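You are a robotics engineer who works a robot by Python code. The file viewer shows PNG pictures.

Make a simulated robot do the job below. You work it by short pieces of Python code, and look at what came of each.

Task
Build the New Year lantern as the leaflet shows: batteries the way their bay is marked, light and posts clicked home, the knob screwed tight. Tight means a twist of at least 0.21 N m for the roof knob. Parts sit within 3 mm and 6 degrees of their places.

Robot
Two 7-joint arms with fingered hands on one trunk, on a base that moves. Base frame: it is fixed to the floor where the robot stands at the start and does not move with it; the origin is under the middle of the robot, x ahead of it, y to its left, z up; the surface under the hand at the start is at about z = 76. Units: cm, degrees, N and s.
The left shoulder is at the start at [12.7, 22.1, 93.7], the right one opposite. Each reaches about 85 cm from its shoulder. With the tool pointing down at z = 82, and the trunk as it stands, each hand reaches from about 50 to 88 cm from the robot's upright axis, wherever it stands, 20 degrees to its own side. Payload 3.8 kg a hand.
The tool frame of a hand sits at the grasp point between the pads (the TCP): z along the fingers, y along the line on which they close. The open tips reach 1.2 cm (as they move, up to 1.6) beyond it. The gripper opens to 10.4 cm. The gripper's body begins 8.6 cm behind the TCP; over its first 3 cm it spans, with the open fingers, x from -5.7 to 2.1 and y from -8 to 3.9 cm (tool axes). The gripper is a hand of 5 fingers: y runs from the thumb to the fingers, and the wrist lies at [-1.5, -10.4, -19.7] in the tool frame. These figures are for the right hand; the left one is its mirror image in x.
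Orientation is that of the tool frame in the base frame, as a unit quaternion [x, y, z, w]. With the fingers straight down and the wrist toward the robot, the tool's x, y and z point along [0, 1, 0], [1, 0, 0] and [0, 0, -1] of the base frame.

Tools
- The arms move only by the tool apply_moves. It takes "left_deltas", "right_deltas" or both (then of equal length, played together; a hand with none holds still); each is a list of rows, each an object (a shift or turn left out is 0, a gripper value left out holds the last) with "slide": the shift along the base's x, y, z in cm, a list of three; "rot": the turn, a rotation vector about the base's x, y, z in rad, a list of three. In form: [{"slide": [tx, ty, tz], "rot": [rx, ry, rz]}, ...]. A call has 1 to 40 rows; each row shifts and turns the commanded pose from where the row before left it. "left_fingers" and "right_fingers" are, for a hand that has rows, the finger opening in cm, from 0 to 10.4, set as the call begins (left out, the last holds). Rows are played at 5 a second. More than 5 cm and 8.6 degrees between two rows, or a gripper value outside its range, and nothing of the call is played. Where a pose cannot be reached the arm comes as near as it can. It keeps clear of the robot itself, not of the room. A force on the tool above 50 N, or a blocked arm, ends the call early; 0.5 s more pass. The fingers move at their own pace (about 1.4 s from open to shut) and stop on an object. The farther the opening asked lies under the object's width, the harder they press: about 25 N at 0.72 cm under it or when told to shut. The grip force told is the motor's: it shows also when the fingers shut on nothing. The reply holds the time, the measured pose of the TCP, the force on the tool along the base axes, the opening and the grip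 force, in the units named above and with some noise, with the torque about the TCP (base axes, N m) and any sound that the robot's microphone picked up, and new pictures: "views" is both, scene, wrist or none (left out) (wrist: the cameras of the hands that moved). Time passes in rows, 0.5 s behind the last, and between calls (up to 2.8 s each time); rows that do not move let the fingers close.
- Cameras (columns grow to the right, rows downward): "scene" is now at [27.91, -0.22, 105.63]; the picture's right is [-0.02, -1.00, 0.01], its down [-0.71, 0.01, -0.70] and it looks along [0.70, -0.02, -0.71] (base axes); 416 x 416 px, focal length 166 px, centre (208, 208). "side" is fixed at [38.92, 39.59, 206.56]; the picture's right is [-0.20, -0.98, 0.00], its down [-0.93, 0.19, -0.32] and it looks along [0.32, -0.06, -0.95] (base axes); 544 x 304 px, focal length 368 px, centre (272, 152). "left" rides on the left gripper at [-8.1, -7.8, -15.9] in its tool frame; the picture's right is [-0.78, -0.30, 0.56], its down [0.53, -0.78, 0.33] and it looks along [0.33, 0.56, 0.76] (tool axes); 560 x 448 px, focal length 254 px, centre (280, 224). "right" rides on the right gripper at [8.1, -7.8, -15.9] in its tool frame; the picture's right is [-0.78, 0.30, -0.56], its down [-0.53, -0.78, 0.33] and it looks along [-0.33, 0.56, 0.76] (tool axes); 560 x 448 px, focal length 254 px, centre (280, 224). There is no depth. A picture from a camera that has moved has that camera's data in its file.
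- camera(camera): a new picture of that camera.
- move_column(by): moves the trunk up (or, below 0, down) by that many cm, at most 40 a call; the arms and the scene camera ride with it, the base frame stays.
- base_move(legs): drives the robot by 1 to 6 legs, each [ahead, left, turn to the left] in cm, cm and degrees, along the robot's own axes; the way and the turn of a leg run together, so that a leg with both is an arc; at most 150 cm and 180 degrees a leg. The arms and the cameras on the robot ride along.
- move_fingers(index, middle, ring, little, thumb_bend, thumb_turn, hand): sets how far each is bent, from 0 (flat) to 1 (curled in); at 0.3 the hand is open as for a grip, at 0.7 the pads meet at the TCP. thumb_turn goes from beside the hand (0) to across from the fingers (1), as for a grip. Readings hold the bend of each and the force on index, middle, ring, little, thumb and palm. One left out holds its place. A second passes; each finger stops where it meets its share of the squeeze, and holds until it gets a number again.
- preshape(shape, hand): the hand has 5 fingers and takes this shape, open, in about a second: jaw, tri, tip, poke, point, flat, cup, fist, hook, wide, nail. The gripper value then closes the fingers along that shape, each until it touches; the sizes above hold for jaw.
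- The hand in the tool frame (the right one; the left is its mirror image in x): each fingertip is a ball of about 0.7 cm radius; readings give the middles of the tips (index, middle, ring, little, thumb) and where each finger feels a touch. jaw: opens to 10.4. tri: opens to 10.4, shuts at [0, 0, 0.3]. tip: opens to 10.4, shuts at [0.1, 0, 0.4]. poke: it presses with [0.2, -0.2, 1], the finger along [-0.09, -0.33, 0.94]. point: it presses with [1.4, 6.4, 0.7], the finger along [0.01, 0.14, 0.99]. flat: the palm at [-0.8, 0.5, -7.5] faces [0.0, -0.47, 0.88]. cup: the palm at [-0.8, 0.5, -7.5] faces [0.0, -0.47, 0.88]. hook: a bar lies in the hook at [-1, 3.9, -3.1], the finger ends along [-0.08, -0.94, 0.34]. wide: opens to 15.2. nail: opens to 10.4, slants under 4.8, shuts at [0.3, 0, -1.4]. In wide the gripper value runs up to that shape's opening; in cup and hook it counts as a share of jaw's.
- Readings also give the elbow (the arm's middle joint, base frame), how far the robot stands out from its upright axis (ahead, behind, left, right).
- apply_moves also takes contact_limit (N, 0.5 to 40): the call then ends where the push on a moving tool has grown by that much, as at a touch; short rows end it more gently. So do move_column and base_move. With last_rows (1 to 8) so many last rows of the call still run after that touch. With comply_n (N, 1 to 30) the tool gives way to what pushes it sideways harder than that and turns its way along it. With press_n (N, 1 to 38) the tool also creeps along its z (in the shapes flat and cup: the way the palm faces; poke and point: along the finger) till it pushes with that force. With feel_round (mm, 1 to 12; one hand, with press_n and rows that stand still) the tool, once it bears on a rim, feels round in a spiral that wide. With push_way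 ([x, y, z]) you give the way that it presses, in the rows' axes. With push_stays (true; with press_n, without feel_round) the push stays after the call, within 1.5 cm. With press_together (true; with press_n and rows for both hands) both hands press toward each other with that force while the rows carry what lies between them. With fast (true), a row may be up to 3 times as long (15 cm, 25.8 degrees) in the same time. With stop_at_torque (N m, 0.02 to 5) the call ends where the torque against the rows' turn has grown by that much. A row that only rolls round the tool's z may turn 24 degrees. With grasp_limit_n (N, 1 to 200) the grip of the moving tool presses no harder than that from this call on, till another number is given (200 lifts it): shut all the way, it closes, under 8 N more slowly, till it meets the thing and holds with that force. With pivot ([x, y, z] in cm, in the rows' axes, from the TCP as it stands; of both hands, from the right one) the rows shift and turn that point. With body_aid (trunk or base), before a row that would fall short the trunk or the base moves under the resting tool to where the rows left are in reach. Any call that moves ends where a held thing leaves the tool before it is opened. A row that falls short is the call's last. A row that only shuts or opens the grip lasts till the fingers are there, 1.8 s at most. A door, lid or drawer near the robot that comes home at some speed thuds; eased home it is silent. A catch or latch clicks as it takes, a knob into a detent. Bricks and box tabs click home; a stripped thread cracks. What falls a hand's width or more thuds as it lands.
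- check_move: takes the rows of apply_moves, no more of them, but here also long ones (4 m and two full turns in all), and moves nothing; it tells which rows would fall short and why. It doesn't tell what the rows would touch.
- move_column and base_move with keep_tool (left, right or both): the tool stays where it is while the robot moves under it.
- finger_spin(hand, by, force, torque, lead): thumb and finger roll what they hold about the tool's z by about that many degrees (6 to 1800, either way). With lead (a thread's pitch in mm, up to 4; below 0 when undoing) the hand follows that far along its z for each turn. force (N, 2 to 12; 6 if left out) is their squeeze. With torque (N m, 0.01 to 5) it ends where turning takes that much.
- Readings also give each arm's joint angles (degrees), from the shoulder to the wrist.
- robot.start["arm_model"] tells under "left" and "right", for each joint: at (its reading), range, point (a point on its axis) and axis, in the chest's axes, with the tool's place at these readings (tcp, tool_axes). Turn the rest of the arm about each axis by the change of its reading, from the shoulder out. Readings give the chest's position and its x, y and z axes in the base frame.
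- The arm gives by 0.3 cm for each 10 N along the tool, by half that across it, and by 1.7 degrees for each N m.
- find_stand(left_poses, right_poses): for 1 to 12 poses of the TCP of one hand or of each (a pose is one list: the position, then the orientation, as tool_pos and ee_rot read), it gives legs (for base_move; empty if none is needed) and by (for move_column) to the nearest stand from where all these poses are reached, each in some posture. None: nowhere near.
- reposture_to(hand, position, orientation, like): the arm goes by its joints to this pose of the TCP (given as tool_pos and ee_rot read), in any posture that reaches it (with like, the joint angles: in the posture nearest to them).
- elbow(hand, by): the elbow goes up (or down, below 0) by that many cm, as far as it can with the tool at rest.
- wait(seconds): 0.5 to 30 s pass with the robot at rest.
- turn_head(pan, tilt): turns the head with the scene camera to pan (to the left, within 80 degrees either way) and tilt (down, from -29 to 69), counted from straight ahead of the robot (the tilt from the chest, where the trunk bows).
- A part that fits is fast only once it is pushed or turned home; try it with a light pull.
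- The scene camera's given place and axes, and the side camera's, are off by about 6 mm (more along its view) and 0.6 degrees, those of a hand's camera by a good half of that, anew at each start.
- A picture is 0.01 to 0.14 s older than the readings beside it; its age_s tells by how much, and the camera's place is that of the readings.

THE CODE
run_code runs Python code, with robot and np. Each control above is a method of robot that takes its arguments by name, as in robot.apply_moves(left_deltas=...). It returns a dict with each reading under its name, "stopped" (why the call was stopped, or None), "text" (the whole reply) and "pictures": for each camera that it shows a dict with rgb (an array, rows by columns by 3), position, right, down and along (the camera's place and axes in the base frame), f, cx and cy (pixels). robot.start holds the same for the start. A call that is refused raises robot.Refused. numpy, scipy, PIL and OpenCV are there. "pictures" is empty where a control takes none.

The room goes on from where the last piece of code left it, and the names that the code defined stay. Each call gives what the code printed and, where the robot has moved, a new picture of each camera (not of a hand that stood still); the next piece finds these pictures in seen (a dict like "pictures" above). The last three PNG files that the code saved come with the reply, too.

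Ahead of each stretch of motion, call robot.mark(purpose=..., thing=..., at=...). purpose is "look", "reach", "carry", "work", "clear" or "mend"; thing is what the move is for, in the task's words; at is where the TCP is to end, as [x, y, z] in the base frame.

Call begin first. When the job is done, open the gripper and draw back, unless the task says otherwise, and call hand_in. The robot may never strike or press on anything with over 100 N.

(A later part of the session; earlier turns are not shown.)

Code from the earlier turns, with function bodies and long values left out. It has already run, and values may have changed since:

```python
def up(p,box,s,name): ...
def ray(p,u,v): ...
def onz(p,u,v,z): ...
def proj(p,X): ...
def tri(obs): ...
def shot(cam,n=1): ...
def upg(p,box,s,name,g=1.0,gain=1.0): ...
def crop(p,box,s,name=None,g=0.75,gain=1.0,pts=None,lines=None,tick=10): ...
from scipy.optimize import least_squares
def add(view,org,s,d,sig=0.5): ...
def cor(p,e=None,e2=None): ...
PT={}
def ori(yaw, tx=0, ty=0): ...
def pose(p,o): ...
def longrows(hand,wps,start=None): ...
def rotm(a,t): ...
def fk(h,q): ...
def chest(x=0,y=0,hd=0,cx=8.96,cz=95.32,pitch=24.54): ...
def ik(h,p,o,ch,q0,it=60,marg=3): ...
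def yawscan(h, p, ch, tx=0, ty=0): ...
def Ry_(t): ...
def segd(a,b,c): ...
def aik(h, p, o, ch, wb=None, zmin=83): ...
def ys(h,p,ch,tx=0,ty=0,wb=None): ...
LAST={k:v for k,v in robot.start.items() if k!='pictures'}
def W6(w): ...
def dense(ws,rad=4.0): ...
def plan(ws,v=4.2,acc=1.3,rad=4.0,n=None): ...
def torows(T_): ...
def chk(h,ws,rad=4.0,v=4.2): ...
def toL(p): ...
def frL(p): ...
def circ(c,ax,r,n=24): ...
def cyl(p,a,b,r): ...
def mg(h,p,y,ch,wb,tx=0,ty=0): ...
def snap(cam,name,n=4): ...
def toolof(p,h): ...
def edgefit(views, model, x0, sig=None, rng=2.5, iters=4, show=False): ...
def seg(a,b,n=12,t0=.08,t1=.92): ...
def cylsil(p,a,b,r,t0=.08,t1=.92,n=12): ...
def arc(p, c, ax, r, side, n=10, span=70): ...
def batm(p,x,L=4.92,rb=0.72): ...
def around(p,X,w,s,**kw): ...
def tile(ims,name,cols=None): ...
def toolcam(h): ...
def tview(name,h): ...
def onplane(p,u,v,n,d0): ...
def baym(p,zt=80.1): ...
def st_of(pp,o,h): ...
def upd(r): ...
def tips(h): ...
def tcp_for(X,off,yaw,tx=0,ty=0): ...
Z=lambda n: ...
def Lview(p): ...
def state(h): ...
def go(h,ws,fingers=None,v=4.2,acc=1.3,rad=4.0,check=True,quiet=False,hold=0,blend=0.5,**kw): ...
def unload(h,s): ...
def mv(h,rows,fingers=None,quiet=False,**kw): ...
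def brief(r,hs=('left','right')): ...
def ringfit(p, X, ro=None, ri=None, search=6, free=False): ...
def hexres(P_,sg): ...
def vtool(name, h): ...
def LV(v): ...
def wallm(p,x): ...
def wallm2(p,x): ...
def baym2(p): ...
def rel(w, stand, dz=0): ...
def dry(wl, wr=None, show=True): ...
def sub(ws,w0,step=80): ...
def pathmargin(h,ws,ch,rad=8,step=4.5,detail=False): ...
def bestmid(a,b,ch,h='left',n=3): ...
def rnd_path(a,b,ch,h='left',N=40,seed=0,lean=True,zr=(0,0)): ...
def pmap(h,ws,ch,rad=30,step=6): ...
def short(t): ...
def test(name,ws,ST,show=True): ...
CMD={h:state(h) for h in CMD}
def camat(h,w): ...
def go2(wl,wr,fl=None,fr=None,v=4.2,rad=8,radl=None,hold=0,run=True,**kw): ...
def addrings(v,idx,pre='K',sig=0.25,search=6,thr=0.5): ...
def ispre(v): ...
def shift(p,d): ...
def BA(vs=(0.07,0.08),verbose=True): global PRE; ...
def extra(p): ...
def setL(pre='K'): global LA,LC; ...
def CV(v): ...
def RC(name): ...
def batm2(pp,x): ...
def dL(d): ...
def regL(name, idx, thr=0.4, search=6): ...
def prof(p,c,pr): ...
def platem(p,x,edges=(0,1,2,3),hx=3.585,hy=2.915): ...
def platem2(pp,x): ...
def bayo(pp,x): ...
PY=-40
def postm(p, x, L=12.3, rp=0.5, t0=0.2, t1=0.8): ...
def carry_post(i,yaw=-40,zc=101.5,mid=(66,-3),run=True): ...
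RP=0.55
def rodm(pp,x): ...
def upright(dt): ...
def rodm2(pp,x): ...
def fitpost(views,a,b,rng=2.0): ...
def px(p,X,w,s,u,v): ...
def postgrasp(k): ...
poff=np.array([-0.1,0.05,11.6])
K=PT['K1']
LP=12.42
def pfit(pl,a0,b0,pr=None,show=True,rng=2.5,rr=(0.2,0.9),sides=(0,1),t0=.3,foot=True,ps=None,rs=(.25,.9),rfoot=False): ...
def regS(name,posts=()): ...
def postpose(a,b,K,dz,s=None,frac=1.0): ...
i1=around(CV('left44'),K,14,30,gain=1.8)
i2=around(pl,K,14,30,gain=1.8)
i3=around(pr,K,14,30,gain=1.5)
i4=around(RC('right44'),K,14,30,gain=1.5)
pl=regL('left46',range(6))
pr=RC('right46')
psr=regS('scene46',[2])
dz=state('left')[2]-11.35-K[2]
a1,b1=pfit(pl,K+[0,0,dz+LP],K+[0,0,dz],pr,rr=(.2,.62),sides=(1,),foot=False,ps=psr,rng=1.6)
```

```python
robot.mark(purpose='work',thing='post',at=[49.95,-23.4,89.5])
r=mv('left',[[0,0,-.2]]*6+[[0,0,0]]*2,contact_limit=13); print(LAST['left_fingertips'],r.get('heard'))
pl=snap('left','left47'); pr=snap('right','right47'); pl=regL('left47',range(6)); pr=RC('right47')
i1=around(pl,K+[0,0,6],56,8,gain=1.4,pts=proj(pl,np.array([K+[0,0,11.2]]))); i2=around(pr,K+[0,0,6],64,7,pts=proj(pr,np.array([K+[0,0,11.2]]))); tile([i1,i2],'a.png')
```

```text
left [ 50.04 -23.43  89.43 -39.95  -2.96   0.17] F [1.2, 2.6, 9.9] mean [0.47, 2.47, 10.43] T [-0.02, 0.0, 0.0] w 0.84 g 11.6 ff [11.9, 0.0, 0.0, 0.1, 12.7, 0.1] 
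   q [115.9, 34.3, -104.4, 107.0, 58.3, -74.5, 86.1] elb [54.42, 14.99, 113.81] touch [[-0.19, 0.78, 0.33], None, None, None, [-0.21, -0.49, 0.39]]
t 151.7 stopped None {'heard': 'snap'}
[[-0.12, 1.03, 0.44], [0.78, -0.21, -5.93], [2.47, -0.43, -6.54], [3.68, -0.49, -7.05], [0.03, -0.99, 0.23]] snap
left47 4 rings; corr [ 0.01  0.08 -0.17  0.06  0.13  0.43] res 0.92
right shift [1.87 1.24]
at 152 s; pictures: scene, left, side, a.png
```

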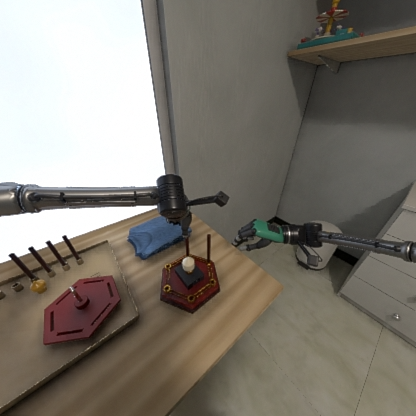

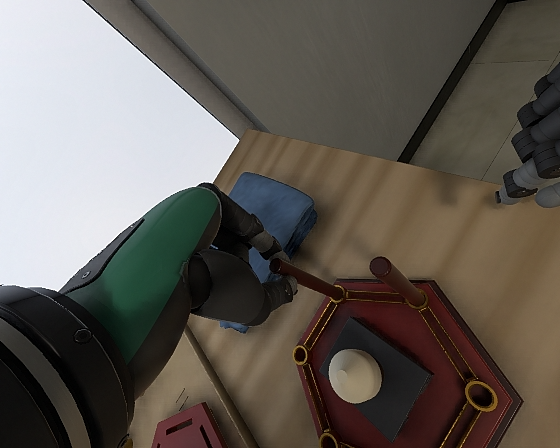

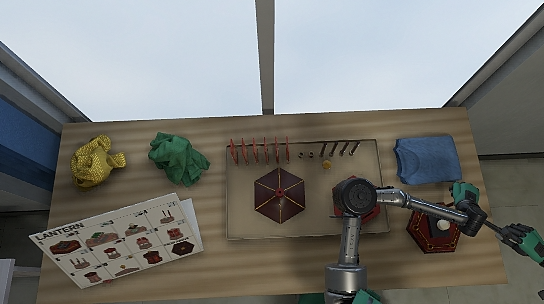

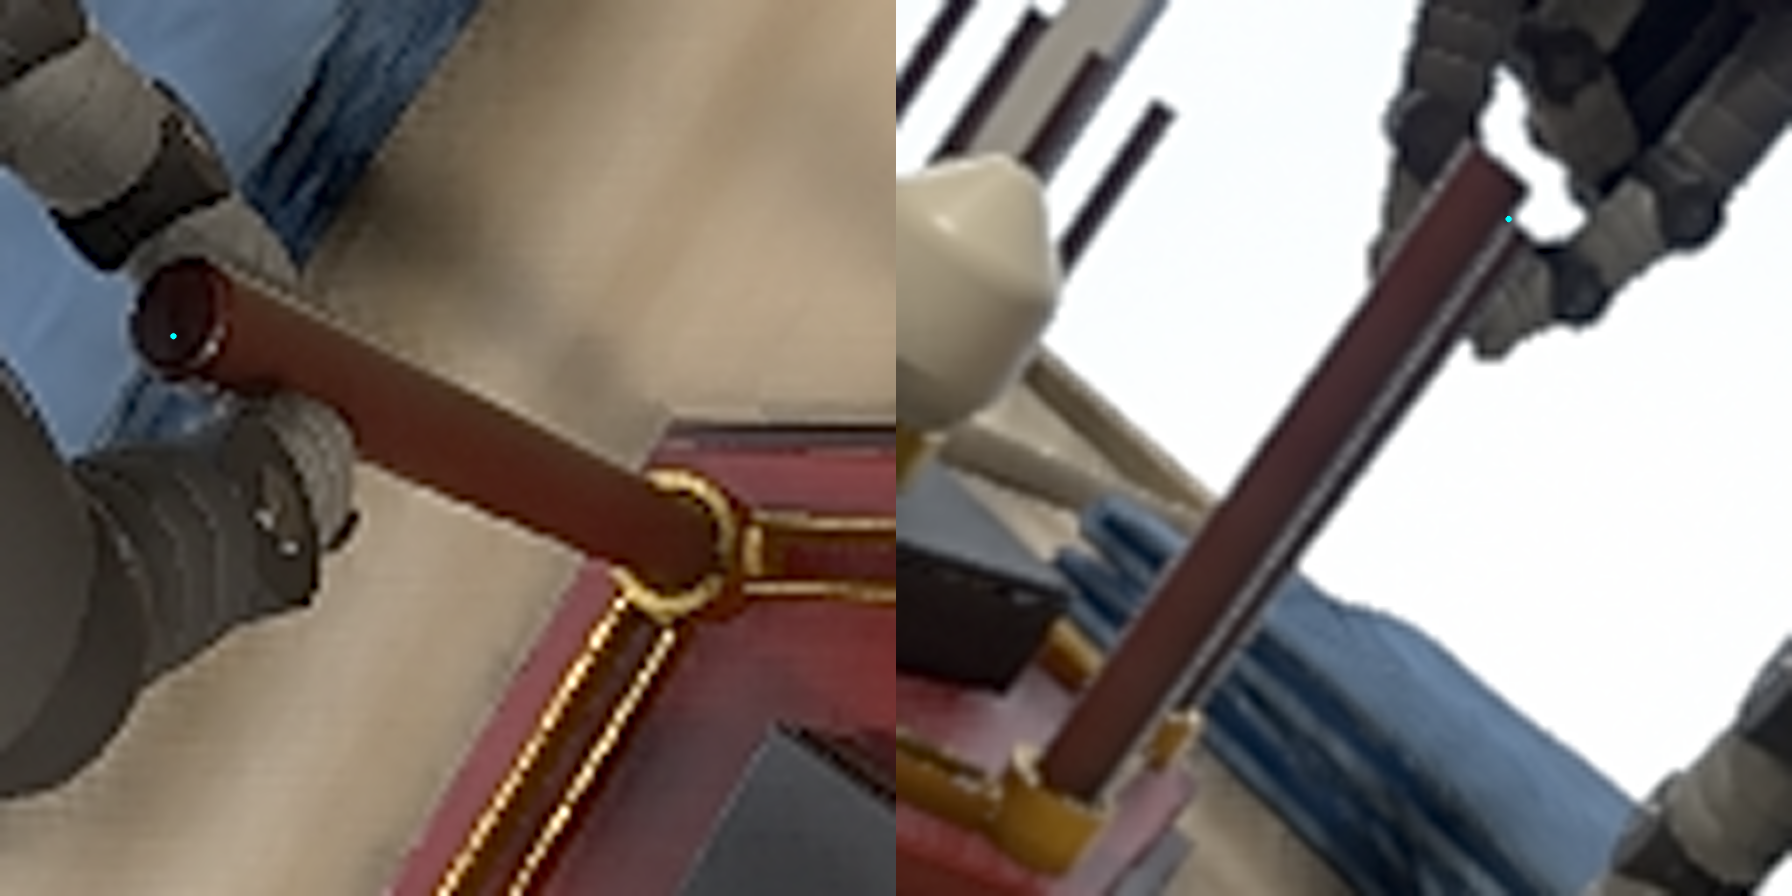

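```python
r=mv('left',[[0,.03,.3],[0,.03,.3],[0,0,.25],[0,0,0],[0,0,0],[0,0,0]]); print(LAST['left_fingertips'],r.get('heard'))
```

```text
left [ 49.91 -23.33  89.69 -40.05  -2.63   0.33] F [2.5, 0.7, -1.5] mean [1.7, 0.79, -1.45] T [-0.01, 0.01, 0.02] w 0.7 g 11.9 ff [8.8, 0.0, 0.0, 0.0, 7.9, 0.0] 
   q [116.1, 34.4, -104.0, 107.2, 58.9, -74.9, 85.7] elb [54.29, 15.38, 113.7] touch [[-0.2, 0.62, 0.41], None, None, None, [-0.03, -0.51, 0.35]]
t 153.4 stopped None 
[[-0.13, 1.12, 0.48], [0.78, -0.21, -5.93], [2.47, -0.43, -6.54], [3.68, -0.49, -7.05], [-0.06, -1.02, 0.31]] None
at 153 s; pictures: scene, side
```

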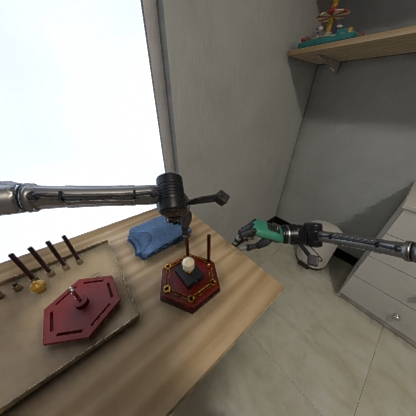

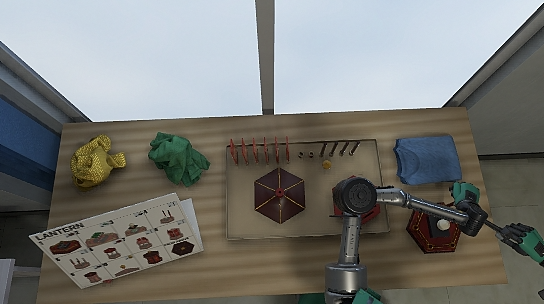

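```python
PL=(-2.8,0.4)
def postgrasp(k): 
    P_=PT[f'P{k}']; return tcp_for([P_[0],P_[1],P_[2]-1.3],[-0.05,-0.02,0.33],PY,*PL)
def fetch_post(k,mid=(66,-3)):
    c=CMD['left'].copy(); g=postgrasp(k)
    robot.mark(purpose='clear',thing='post',at=[float(c[0]),float(c[1]),float(c[2]+4)])
    mv('left',Z(1),fingers=2.8,quiet=True)
    robot.mark(purpose='reach',thing='post',at=list(map(float,g[:3])))
    r=go('left',[c+[0,0,6,0,0,0],(mid[0],mid[1],96,(c[3]+g[3])/2,*PL),g+[0,0,6.5,0,0,0],g+[0,0,1.5,0,0,0],g],rad=[3,15,3.5,.5],v=4.6,acc=0.9,hold=2,blend=0)
    return g
g=fetch_post(3)
pl=snap('left','left48')
a=around(pl,PT['P3'],60,7,name='a.png',pts=proj(pl,np.r_[[PT[f'P{k}'] for k in range(3,7)],tips('left')[[0,4]]]))
s=state('left'); print(ori(*s[3:]).inv().apply(PT['P3']-[0,0,1.3]-s[:3]),LAST['left_fingertips'])
```

```text
err [-0.03  0.11  0.18  0.01 -0.03  0.29]
left [ 78.29  13.49  87.81 -39.99  -2.83   0.69] F [-0.2, -0.2, -0.2] mean [0.33, 0.22, 0.07] T [0.01, 0.01, 0.04] w 2.73 g 0.1 ff [0.0, 0.0, 0.1, 0.0, 0.1, 0.0] 
   q [117.1, 99.1, -104.3, 102.2, 79.1, -51.4, 12.5] elb [47.12, 44.97, 107.06] touch None
t 159.2 stopped None 
a.png origin 216 209 scale 7
[-0.13  0.06  0.51] [[0.03, 2.06, 0.34], [0.93, -0.45, -4.73], [2.44, -0.66, -5.65], [3.67, -0.81, -6.1], [-0.04, -2.12, 0.24]]
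at 159 s; pictures: scene, left, side, a.png
```

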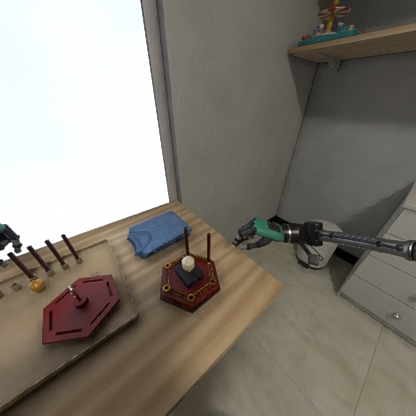

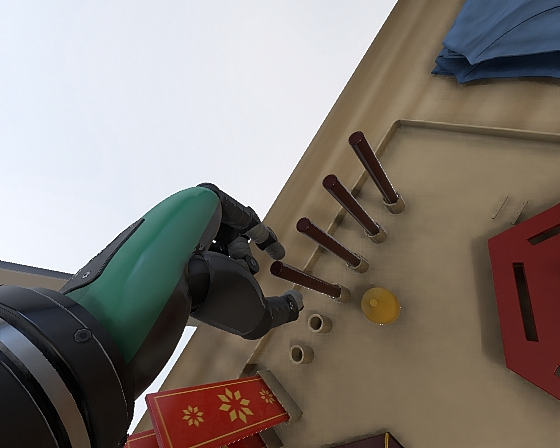

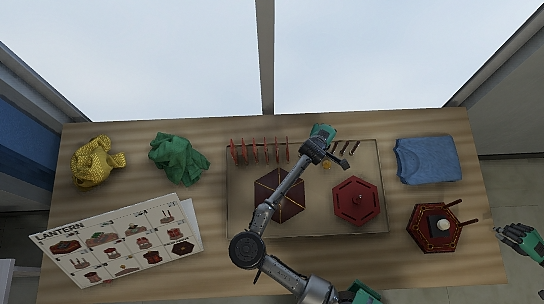

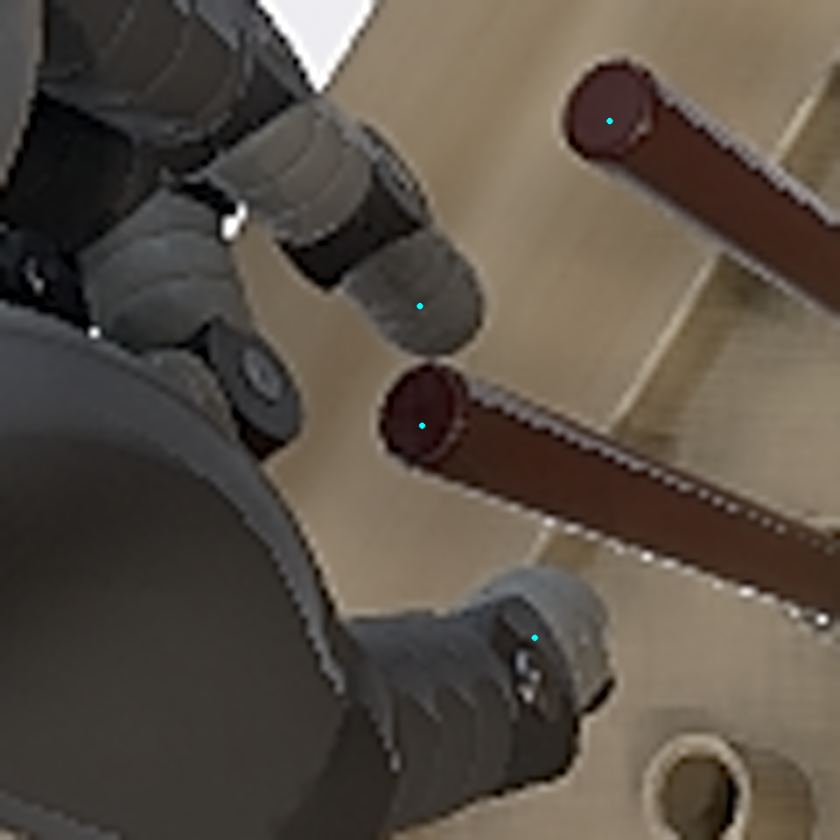

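```python
r=mv('left',[[-.05,-.11,-.1]],fingers=0,grasp_limit_n=12); print(LAST['left_fingertips'])
assert 0.5<LAST['left_grip_width']<1.1
poff=np.array([-0.2,-0.55,11.45])
def carry_post(i,yaw=-40,zc=102,mid=(66,-3),dz=0.7,run=True):
    K=PT[f'K{i}']; w=tcp_for(K+[0,0,dz],poff,yaw,*PL); c=CMD['left']
    ws=[c+[0,0,zc-c[2]-1,0,0,0],(mid[0],mid[1],zc+1,(yaw+c[3])/2,*PL),np.r_[w[:2],zc+2,w[3:]],w+[0,0,1.5,0,0,0],w]
    if not run: return chk('left',ws+[w+[0,0,-2.5,0,0,0]],rad=[6,15,4,.5,1])
    robot.mark(purpose='carry',thing='post',at=list(map(float,w[:3]-[0,0,dz+1.2])))
    return go('left',ws,rad=[6,15,4,.5],v=4.6,acc=0.9,hold=3,blend=0)
r=carry_post(0); print(LAST['left_fingertips'])
def postlook(n,i,posts,dz,**kw):
    global pl,pr,psr
    snap('left',f'left{n}'); snap('right',f'right{n}'); snap('scene',f'scene{n}')
    pl=regL(f'left{n}',[j for j in range(6) if j!=i and j not in posts]); pr=RC(f'right{n}'); psr=regS(f'scene{n}',posts)
    s=state('left'); Ro=ori(*s[3:]); b0=s[:3]+Ro.apply(poff); a0=s[:3]+Ro.apply([-.15,.05,poff[2]-LP+.02])
    a,b=pfit(pl,a0,b0,pr,ps=psr,**kw); K=PT[f'K{i}']; print('foot-K',b-K,'top-K',a-K); return a,b
K=PT['K0']; a1,b1=postlook(49,0,[1,2],.7,rr=(.2,.5),foot=False,rng=2.5)
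```

```text
left [ 78.31  13.44  87.72 -40.09  -2.7    0.79] F [0.5, 0.4, -1.3] mean None T [0.0, 0.03, -0.02] w 1.27 g 0.2 ff [0.0, 0.1, 0.0, 0.0, 0.0, 0.0] 
   q [117.0, 98.8, -104.4, 102.1, 79.0, -51.3, 12.7] elb [46.84, 44.93, 106.93] touch None
t 159.9 stopped None 
[[-0.12, 1.28, 0.47], [0.93, -0.45, -4.73], [2.44, -0.66, -5.65], [3.67, -0.81, -6.1], [-0.01, -1.58, 0.31]]
Traceback (most recent call last):
  File "code101", line 2, in <module>
    assert 0.5<LAST['left_grip_width']<1.1
           ^^^^^^^^^^^^^^^^^^^^^^^^^^^^^^^
AssertionError
at 160 s; pictures: scene, left, side
```

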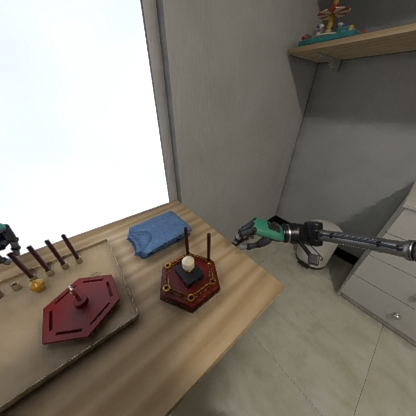

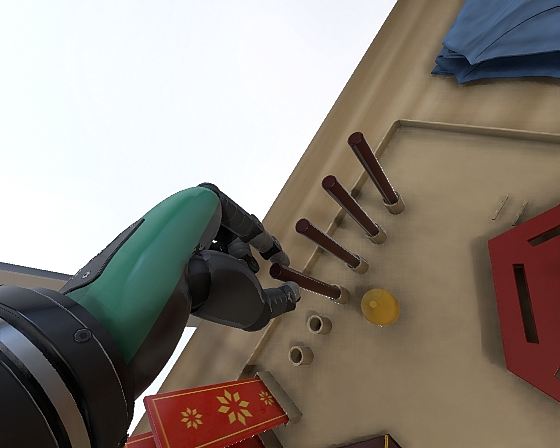

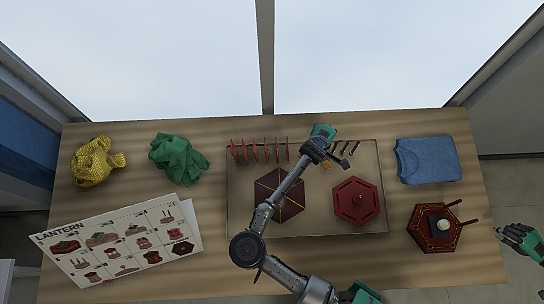

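```python
r=mv('left',Z(2)); print(LAST['left_fingertips'])
assert 0.5<LAST['left_grip_width']<1.1 and LAST['left_finger forces'][0]>3
poff=np.array([-0.2,-0.55,11.45])
def carry_post(i,yaw=-40,zc=102,mid=(66,-3),dz=0.7,run=True):
    K=PT[f'K{i}']; w=tcp_for(K+[0,0,dz],poff,yaw,*PL); c=CMD['left']
    ws=[c+[0,0,zc-c[2]-1,0,0,0],(mid[0],mid[1],zc+1,(yaw+c[3])/2,*PL),np.r_[w[:2],zc+2,w[3:]],w+[0,0,1.5,0,0,0],w]
    if not run: return chk('left',ws+[w+[0,0,-2.5,0,0,0]],rad=[6,15,4,.5,1])
    robot.mark(purpose='carry',thing='post',at=list(map(float,w[:3]-[0,0,dz+1.2])))
    return go('left',ws,rad=[6,15,4,.5],v=4.6,acc=0.9,hold=3,blend=0)
r=carry_post(0); print(LAST['left_fingertips'])
def postlook(n,i,posts,dz,new=True,**kw):
    global pl,pr,psr
    if new: snap('left',f'left{n}'); snap('right',f'right{n}'); snap('scene',f'scene{n}')
    pl=regL(f'left{n}',[j for j in range(6) if j!=i and j not in posts]); pr=RC(f'right{n}'); psr=regS(f'scene{n}',posts)
    s=state('left'); Ro=ori(*s[3:]); b0=s[:3]+Ro.apply(poff); a0=s[:3]+Ro.apply([-.15,.05,poff[2]-LP+.02])
    a,b=pfit(pl,a0,b0,pr,ps=psr,**kw); K=PT[f'K{i}']; print('foot-K',b-K,'top-K',a-K); return a,b
K=PT['K0']; a1,b1=postlook(49,0,[1,2],.7,rr=(.2,.5),foot=False,rng=2.5)
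```

```text
left [ 78.34  13.42  87.68 -40.03  -2.75   0.77] F [-0.2, -0.8, 0.2] mean [0.05, 0.1, 0.1] T [-0.04, 0.03, -0.01] w 0.72 g 5.3 ff [10.8, 0.0, 0.0, 0.0, 11.1, 0.0] 
   q [116.9, 98.8, -104.4, 102.0, 79.0, -51.2, 12.7] elb [47.05, 44.74, 106.95] touch [[-0.24, 0.41, 0.34], None, None, None, [0.06, -0.83, 0.36]]
t 160.8 stopped None 
[[-0.1, 0.81, 0.44], [0.88, -0.37, -5.18], [2.51, -0.68, -6.09], [3.58, -0.74, -6.69], [0.09, -1.33, 0.29]]
err [-0.04  0.19  0.06  0.02 -0.11  0.23]
left [ 51.07 -15.81  91.7  -39.98  -2.91   0.63] F [0.1, -0.5, -0.1] mean [0.19, -0.08, 0.22] T [-0.01, 0.05, 0.02] w 0.66 g 5.4 ff [5.4, 0.1, 0.1, 0.1, 5.8, 0.0] 
   q [120.8, 49.2, -104.4, 122.1, 59.8, -77.3, 84.0] elb [55.78, 22.91, 114.36] touch [[-0.17, 0.46, 0.37], None, None, None, [-0.26, -0.7, 0.31]]
t 165.7 stopped None 
[[-0.15, 0.95, 0.35], [0.92, -0.31, -5.82], [2.41, -0.39, -6.53], [3.64, -0.56, -7.02], [-0.07, -1.27, 0.32]]
left49 3 rings; corr [-0.14  0.11 -0.07  0.03  0.02  0.23] res 0.32
right shift [1.31 0.68]
fit [ 0.31 -0.41] med res 0.19 n 66
fit [ 50.98 -15.74  92.74  -0.49  -0.13] med res 0.2 n 119
foot-K [-0.55  0.23  0.85] top-K [-0.06  0.36 13.26]
at 166 s; pictures: scene, left, side, a.png
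```

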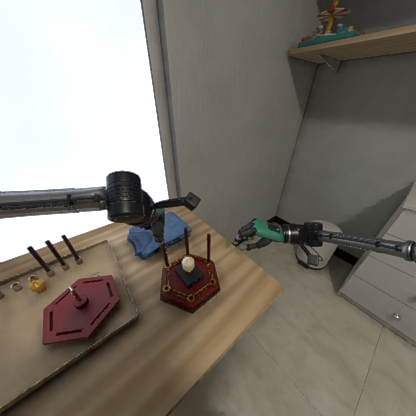

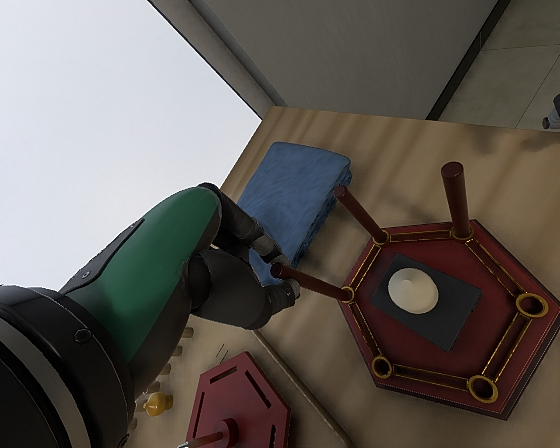

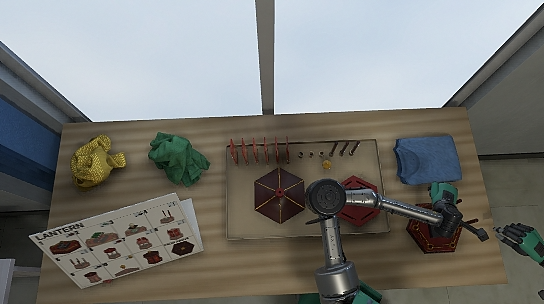

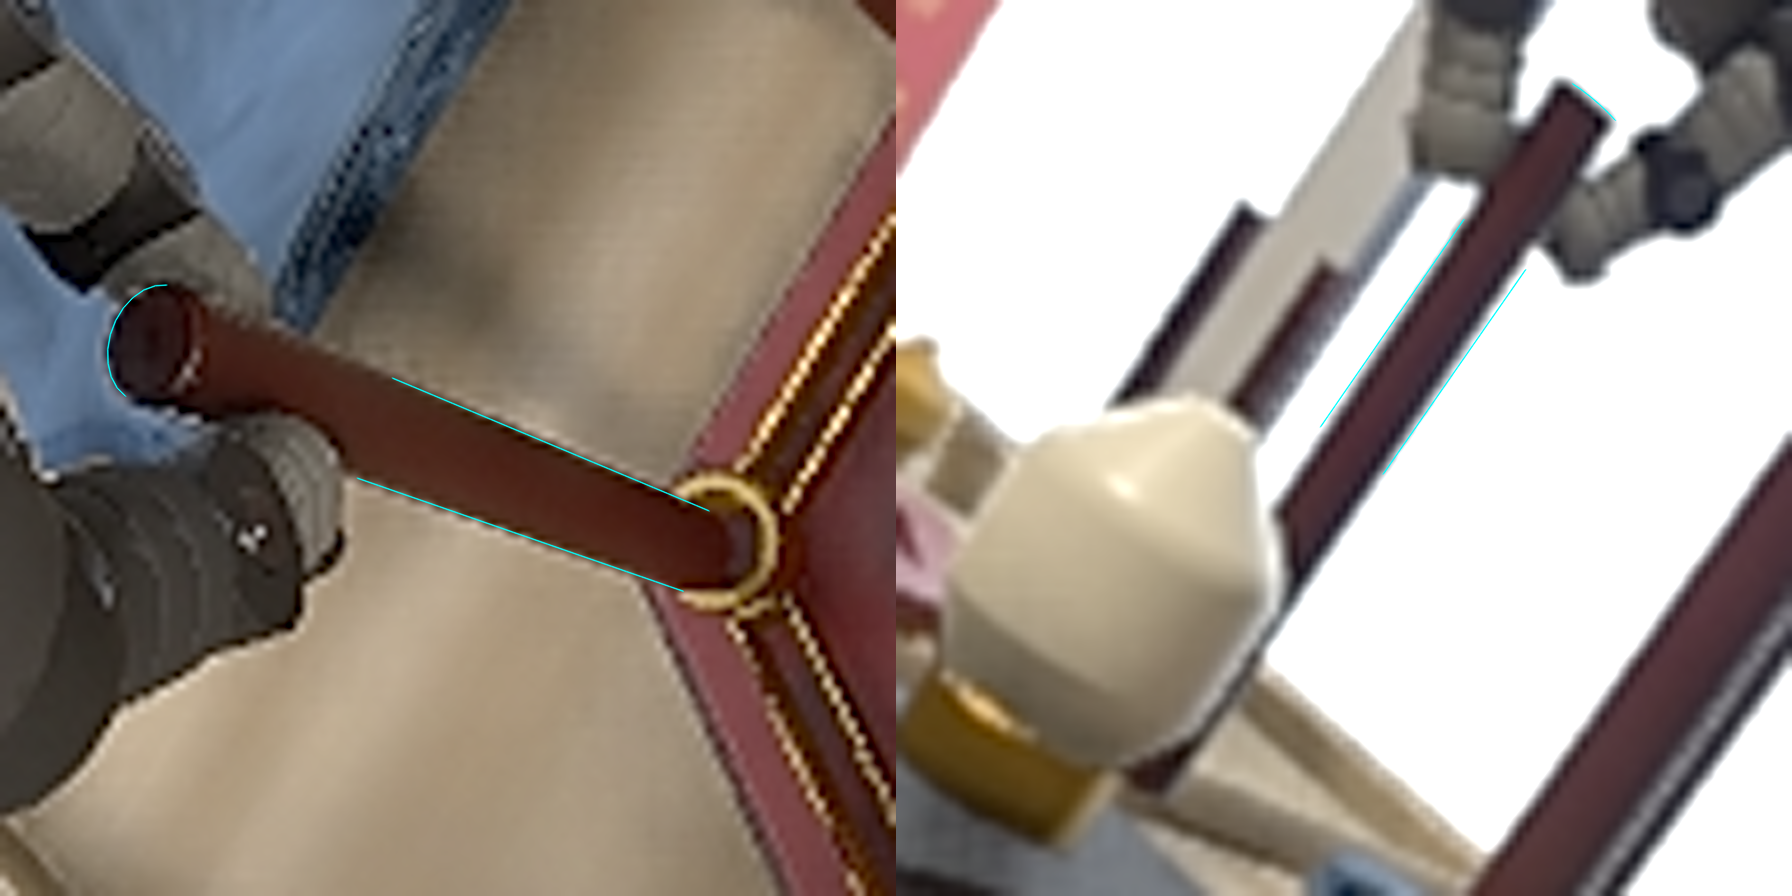

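```python
def ring(c,r,n=40): t=np.linspace(0,2*np.pi,n); return np.array(c)+r*np.stack([np.cos(t),np.sin(t),0*t],1)
i1=around(pl,K,14,30,gain=1.8); i2=around(pl,K,14,30,gain=1.8,lines=[proj(pl,ring(b1,.55)),proj(pl,ring(K,1.0))])
i3=around(psr,K+[0,0,4],21,20,gain=1.3);i4=around(psr,K+[0,0,4],21,20,gain=1.3,lines=cylsil(psr,a1,b1,RP,0,1)+[proj(psr,ring(K,1.0))])
tile([i1,i2,i3,i4],'a.png',2)
```

```text
at 166 s; pictures: a.png
```

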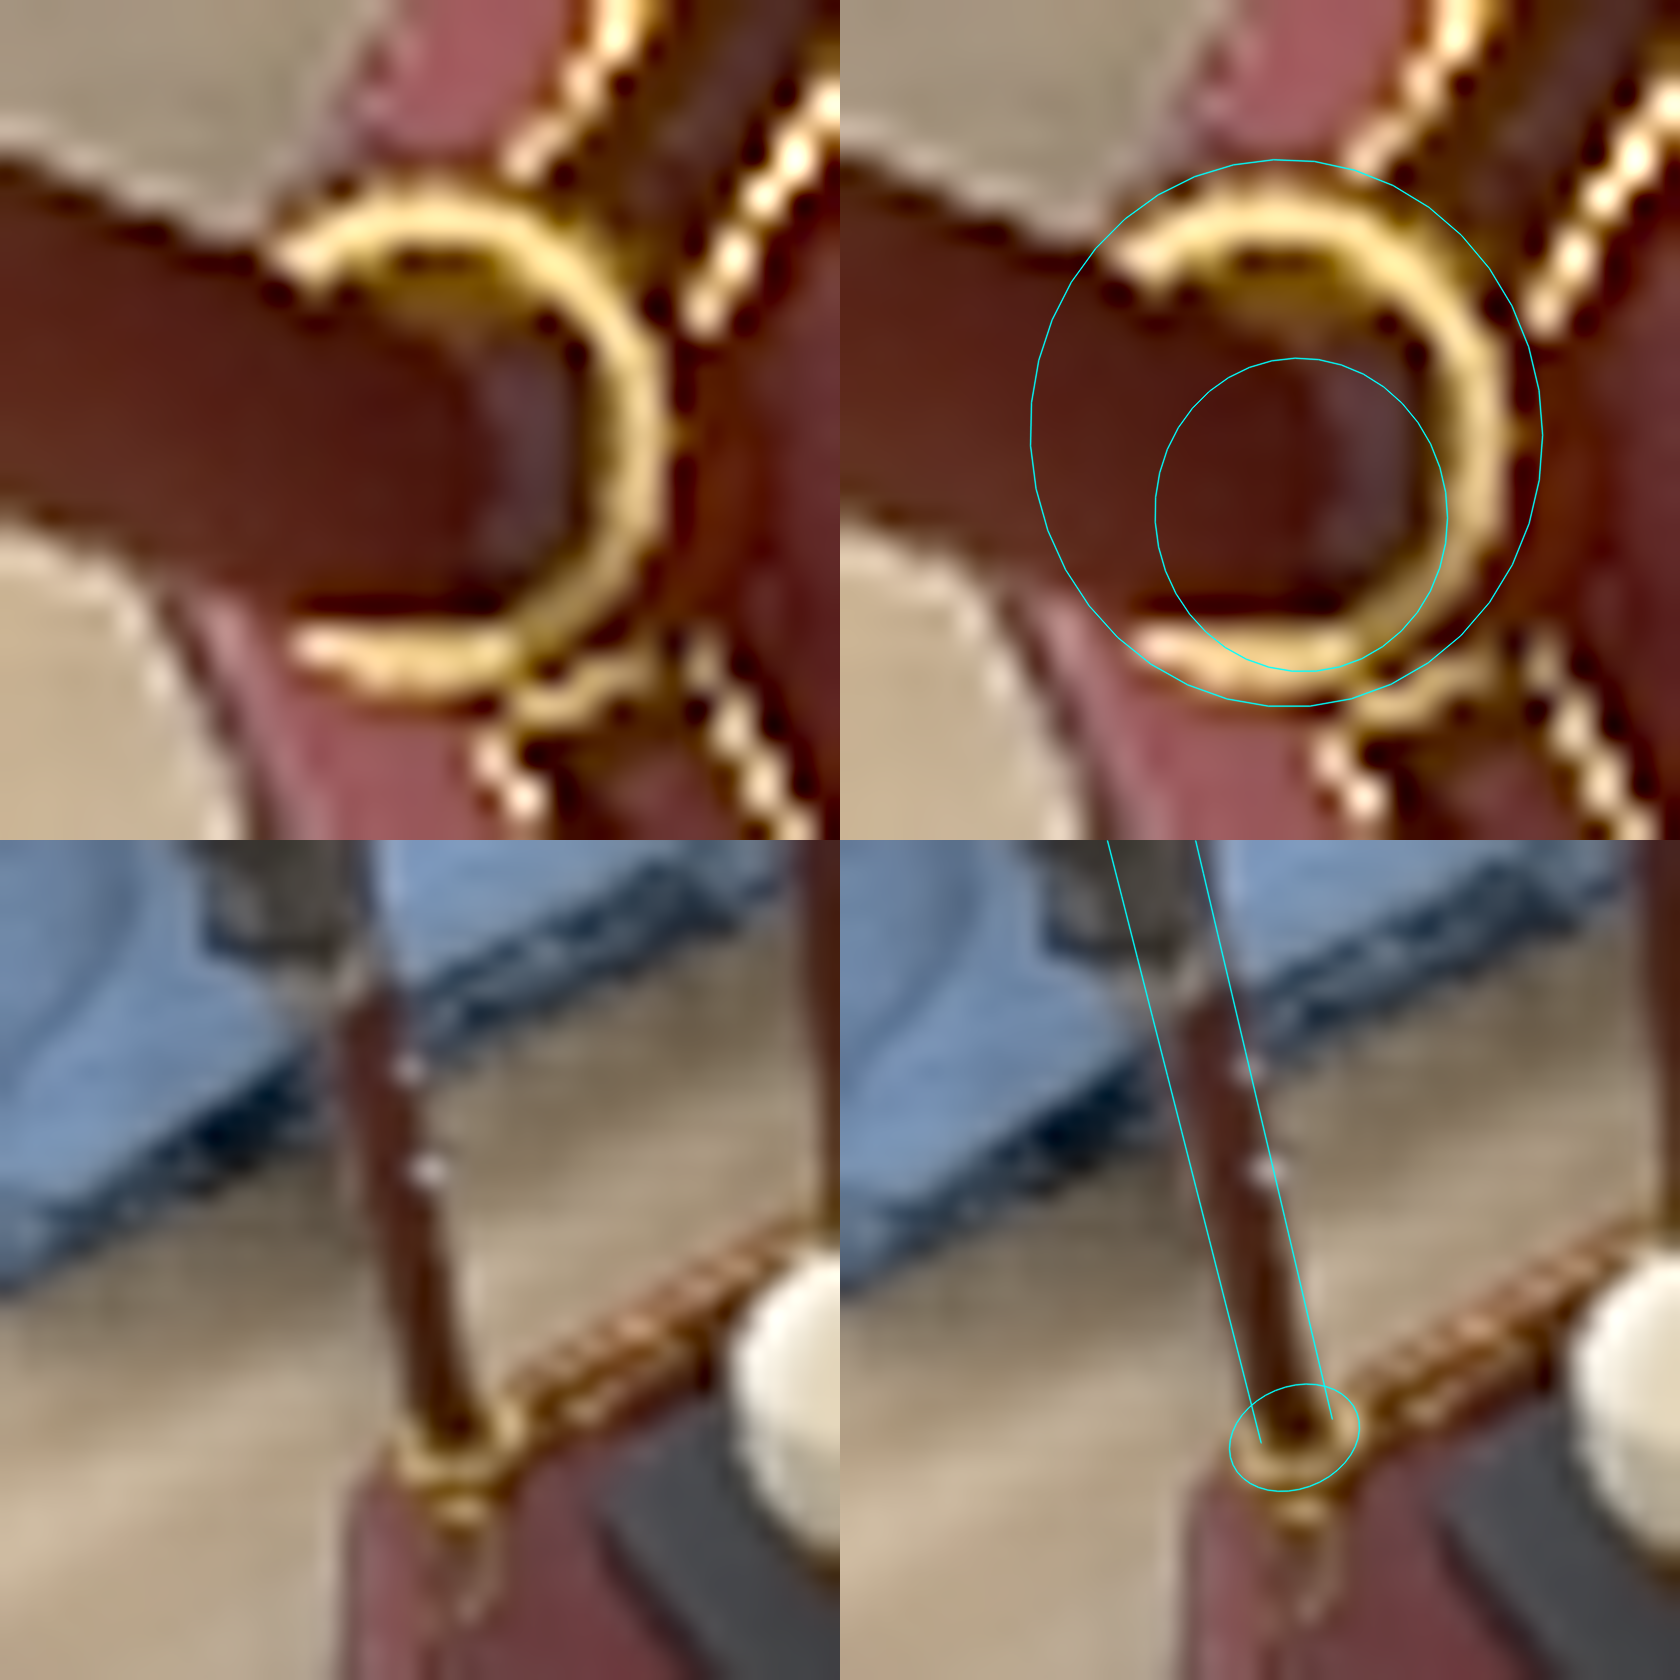

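```python
from scipy.ndimage import map_coordinates,gaussian_filter
from scipy.optimize import minimize
def samp(im,q): return map_coordinates(im,[q[...,1]-.5,q[...,0]-.5],order=3,mode='nearest')
def localring(p,K,avoid,r=.82):
    im=p['f32']; Y=(im[...,0]+im[...,1])/2-im[...,2]*.5; Y=gaussian_filter(Y,.4)
    Q=proj(p,ring(K,r,73)[:-1]); c=proj(p,K); u=(Q-c)/np.linalg.norm(Q-c,axis=1)[:,None]
    ok=u@avoid<0.45; t=np.arange(-2.2,2.21,.1)
    pr_=samp(Y,Q[ok,None]+t[None,:,None]*u[ok,None]); d=t[pr_.argmax(1)]
    s=least_squares(lambda x:np.r_[u[ok]@x[:2]+x[2]-d,x[2]*2],[0,0,0],loss='cauchy',f_scale=.3)
    q=dict(p); q['cx']=p['cx']+s.x[0]; q['cy']=p['cy']+s.x[1]; print('ring shift',s.x); return q
def footfit(p,K,a,b,show=True):
    d=proj(p,a)-proj(p,b); d/=np.linalg.norm(d); q=localring(p,K,d)
    im=p['f32']; C=gaussian_filter(im[...,2]/(im[...,0]+im[...,2]+8),.4)
    hz=(q['position']-b)*[1,1,0]; hz/=np.linalg.norm(hz)
    ts=np.arange(-.9,.5,.02); 
    val=[]
    for t in ts:
        bb=b+hz*t; val.append(samp(C,arc(q,bb,bb-a,RP-.03,1,7,35)).mean())
    val=np.array(val); g=np.gradient(gaussian_filter(val,2)); k=g.argmax(); b=b+hz*ts[k]; print('foot end shift',round(ts[k],2),'contrast',round(g[k]*50,2))
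    nn=np.cross([0,0,1],hz)
    x=edgefit([q],lambda pp,x:cylsil(pp,a+nn*x[1],b+nn*x[0],RP,.3,.9,20),[0,0],sig=[.3,.3],rng=1.5); b=b+nn*x[0]; a=a+nn*x[1]
    if show: tile([around(q,K,14,30,gain=1.8),around(q,K,14,30,gain=1.8,lines=[proj(q,ring(b,.55)),proj(q,ring(K,.82))])],'a.png')
    print('foot-K',b-K,'top-K',a-K); return a,b
for n,(aa,bb) in {'left43':([49.79,-23.68,93.03],[49.27,-23.36,80.62]),'left44':([49.76,-23.4,92.25],[49.71,-23.43,79.83]),'left45':([49.92,-23.58,91.82],[49.92,-23.44,79.41])}.items():
    footfit(CV(n),PT['K1'],np.array(aa),np.array(bb),show=False)
a2,b2=footfit(pl,K,a1,b1)
```

```text
ring shift [-0.28  0.1  -0.01]
foot end shift 0.06 contrast 0.84
fit [0.03 0.03] med res 0.2 n 39
foot-K [-0.65  0.1   1.14] top-K [-0.07 -0.21 13.55]
ring shift [-0.19  0.07 -0.09]
foot end shift 0.2 contrast 1.7
fit [0.04 0.01] med res 0.12 n 40
foot-K [-0.35  0.01  0.35] top-K [-0.1   0.09 12.77]
ring shift [-0.17  0.11 -0.1 ]
foot end shift 0.24 contrast 1.7
fit [0.02 0.01] med res 0.19 n 40
foot-K [-0.18  0.02 -0.07] top-K [ 0.06 -0.09 12.34]
ring shift [-0.45  0.33  0.01]
foot end shift -0.38 contrast 0.65
fit [0.05 0.04] med res 0.3 n 39
foot-K [-0.17  0.2   0.85] top-K [-0.06  0.32 13.26]
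at 166 s; pictures: a.png
```

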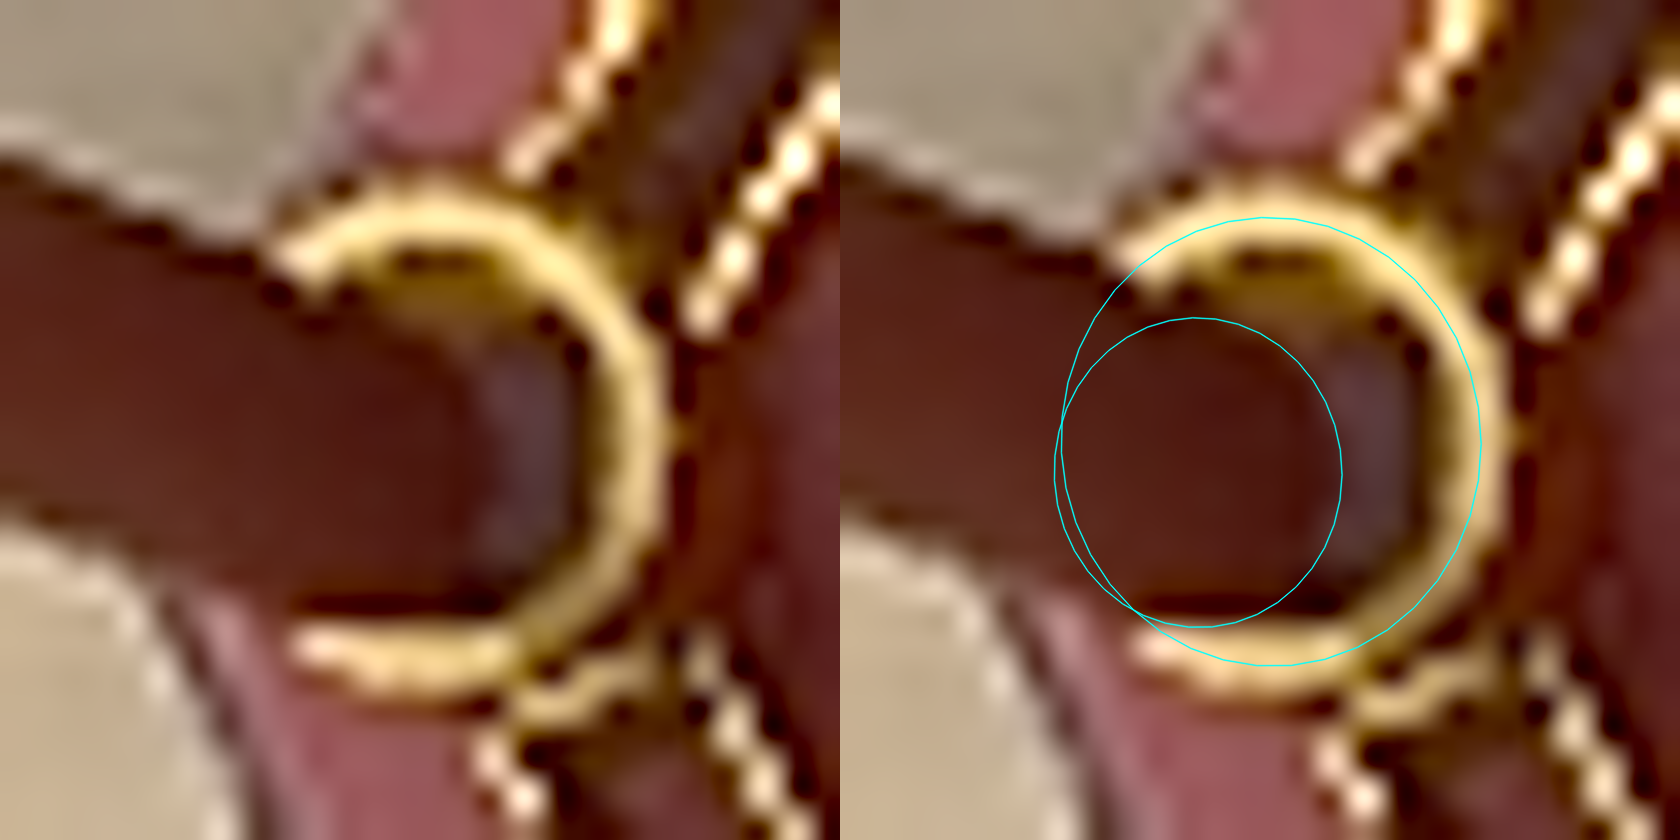

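```python
def footfit(p,K,a,b,show=True,lo=-.9,hi=.5):
    d=proj(p,a)-proj(p,b); d/=np.linalg.norm(d); q=localring(p,K,d)
    im=p['f32']; C=gaussian_filter(im[...,2]/(im[...,0]+im[...,2]+8),.4)
    hz=(q['position']-b)*[1,1,0]; hz/=np.linalg.norm(hz)
    ts=np.arange(lo,hi,.02); val=[]; ok=[]
    for t in ts:
        bb=b+hz*t; A=arc(q,bb,bb-a,RP-.03,1,7,35); val.append(samp(C,A).mean())
        ok.append(np.linalg.norm(onz(q,*A[3],K[2])[:2]-K[:2])<.56)
    val=np.array(val); g=np.gradient(gaussian_filter(val,2))*np.array(ok); k=g.argmax(); b=b+hz*ts[k]; print('foot end shift',round(ts[k],2),'contrast',round(g[k]*50,2))
    nn=np.cross([0,0,1],hz)
    x=edgefit([q],lambda pp,x:cylsil(pp,a+nn*x[1],b+nn*x[0],RP,.3,.9,20),[0,0],sig=[.3,.3],rng=1.5); b=b+nn*x[0]; a=a+nn*x[1]
    im=around(q,K,14,28,gain=1.8,lines=[proj(q,ring(b,.55)),proj(q,ring(K,.82))])
    if show: tile([around(q,K,14,28,gain=1.8),im],'b.png')
    print('foot-K',b-K,'top-K',a-K); footfit.im=im; return a,b
ims=[]
for n,(aa,bb) in {'left43':([49.79,-23.68,93.03],[49.27,-23.36,80.62]),'left44':([49.76,-23.4,92.25],[49.71,-23.43,79.83]),'left45':([49.92,-23.58,91.82],[49.92,-23.44,79.41])}.items():
    footfit(CV(n),PT['K1'],np.array(aa),np.array(bb),show=False); ims.append(footfit.im)
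tile(ims,'a.png',3)
```

```text
ring shift [-0.28  0.1  -0.01]
foot end shift -0.26 contrast 0.51
fit [0.05 0.02] med res 0.3 n 40
foot-K [-0.33  0.12  1.14] top-K [-0.07 -0.21 13.55]
ring shift [-0.19  0.07 -0.09]
foot end shift -0.32 contrast 0.67
fit [0.02 0.02] med res 0.27 n 40
foot-K [0.17 0.06 0.35] top-K [-0.1   0.08 12.77]
ring shift [-0.17  0.11 -0.1 ]
foot end shift -0.14 contrast 0.34
fit [0.03 0.  ] med res 0.25 n 40
foot-K [ 0.2   0.04 -0.07] top-K [ 0.06 -0.09 12.34]
at 166 s; pictures: none, as the robot has not moved
```

```python
def insert_post(b,K,bias=(0.03,0)):
    e=b-K; dx,dy=bias[0]-e[0],bias[1]-e[1]; h=e[2]-.3
    rows=[[dx*.6,dy*.6,-h*.4],[dx*.4,dy*.4,-h*.4],[0,0,-h*.2-.05],[0,0,-.2],[0,0,-.25],[0,0,-.3],[0,0,-.25]]
    r=mv('left',rows,contact_limit=3.0)
    return r
def press_post():
    s=state('left'); robot.mark(purpose='work',thing='post',at=[float(s[0]),float(s[1]),float(s[2]-.5)])
    r=mv('left',[[0,0,-.25]]*5+[[0,0,0]]*2,contact_limit=13); heard=r.get('heard'); print('HEARD',heard)
    if heard and not r['stopped']: r=mv('left',[[0,0,.35],[0,0,.35],[0,0,.22],[0,0,0],[0,0,0],[0,0,0]])
    return heard
r=insert_post(b2,K)
if not r['stopped'] and LAST['left_contact_force'][2]<2: press_post()
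pl=snap('left','left50'); pr=snap('right','right50'); pl=regL('left50',[3,4,5]); pr=RC('right50')
i1=around(pl,K+[0,0,6],56,8,gain=1.4,pts=proj(pl,np.array([K+[0,0,11.2]]))); i2=around(pr,K+[0,0,6],64,7,pts=proj(pr,np.array([K+[0,0,11.2]]))); tile([i1,i2],'a.png')
```

```text
left [ 51.28 -16.07  89.97 -39.89  -2.83   0.66] F [-0.2, 0.7, 0.3] mean None T [-0.02, -0.01, 0.0] w 0.63 g 5.0 ff [5.2, 0.0, 0.0, 0.1, 5.3, 0.0] 
   q [118.8, 48.7, -105.3, 121.5, 57.4, -76.2, 85.0] elb [55.5, 22.53, 113.71] touch [[-0.13, 0.45, 0.4], None, None, None, [-0.15, -0.74, 0.3]]
t 167.6 stopped None 
left [ 51.24 -16.2   89.44 -39.94  -3.28   0.56] F [-0.2, 0.8, 10.7] mean [-0.3, 1.72, 10.58] T [0.01, 0.02, -0.01] w 0.68 g 12.2 ff [12.3, 0.0, 0.0, 0.1, 13.6, 0.1] 
   q [117.8, 48.6, -105.5, 121.5, 55.9, -75.8, 85.6] elb [55.75, 22.57, 113.27] touch [[-0.14, 0.33, 0.41], None, None, None, [-0.18, -0.67, 0.33]]
t 169.2 stopped None {'heard': 'snap'}
HEARD snap
left [ 51.41 -16.03  89.65 -39.91  -2.77   0.74] F [-0.1, 1.8, -4.0] mean [-0.05, 0.48, -3.73] T [0.0, 0.0, 0.01] w 0.5 g 11.6 ff [9.9, 0.0, 0.0, 0.0, 10.4, 0.1] 
   q [118.8, 48.6, -106.2, 121.4, 56.9, -75.7, 85.4] elb [55.7, 22.23, 113.57] touch [[-0.53, 0.37, 0.38], None, None, None, [-0.26, -0.71, 0.33]]
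t 170.6 stopped None 
left50 3 rings; corr [-0.22  0.03 -0.09  0.08  0.03  0.35] res 0.42
right shift [0.78 0.96]
at 171 s; pictures: scene, left, side, a.png
```

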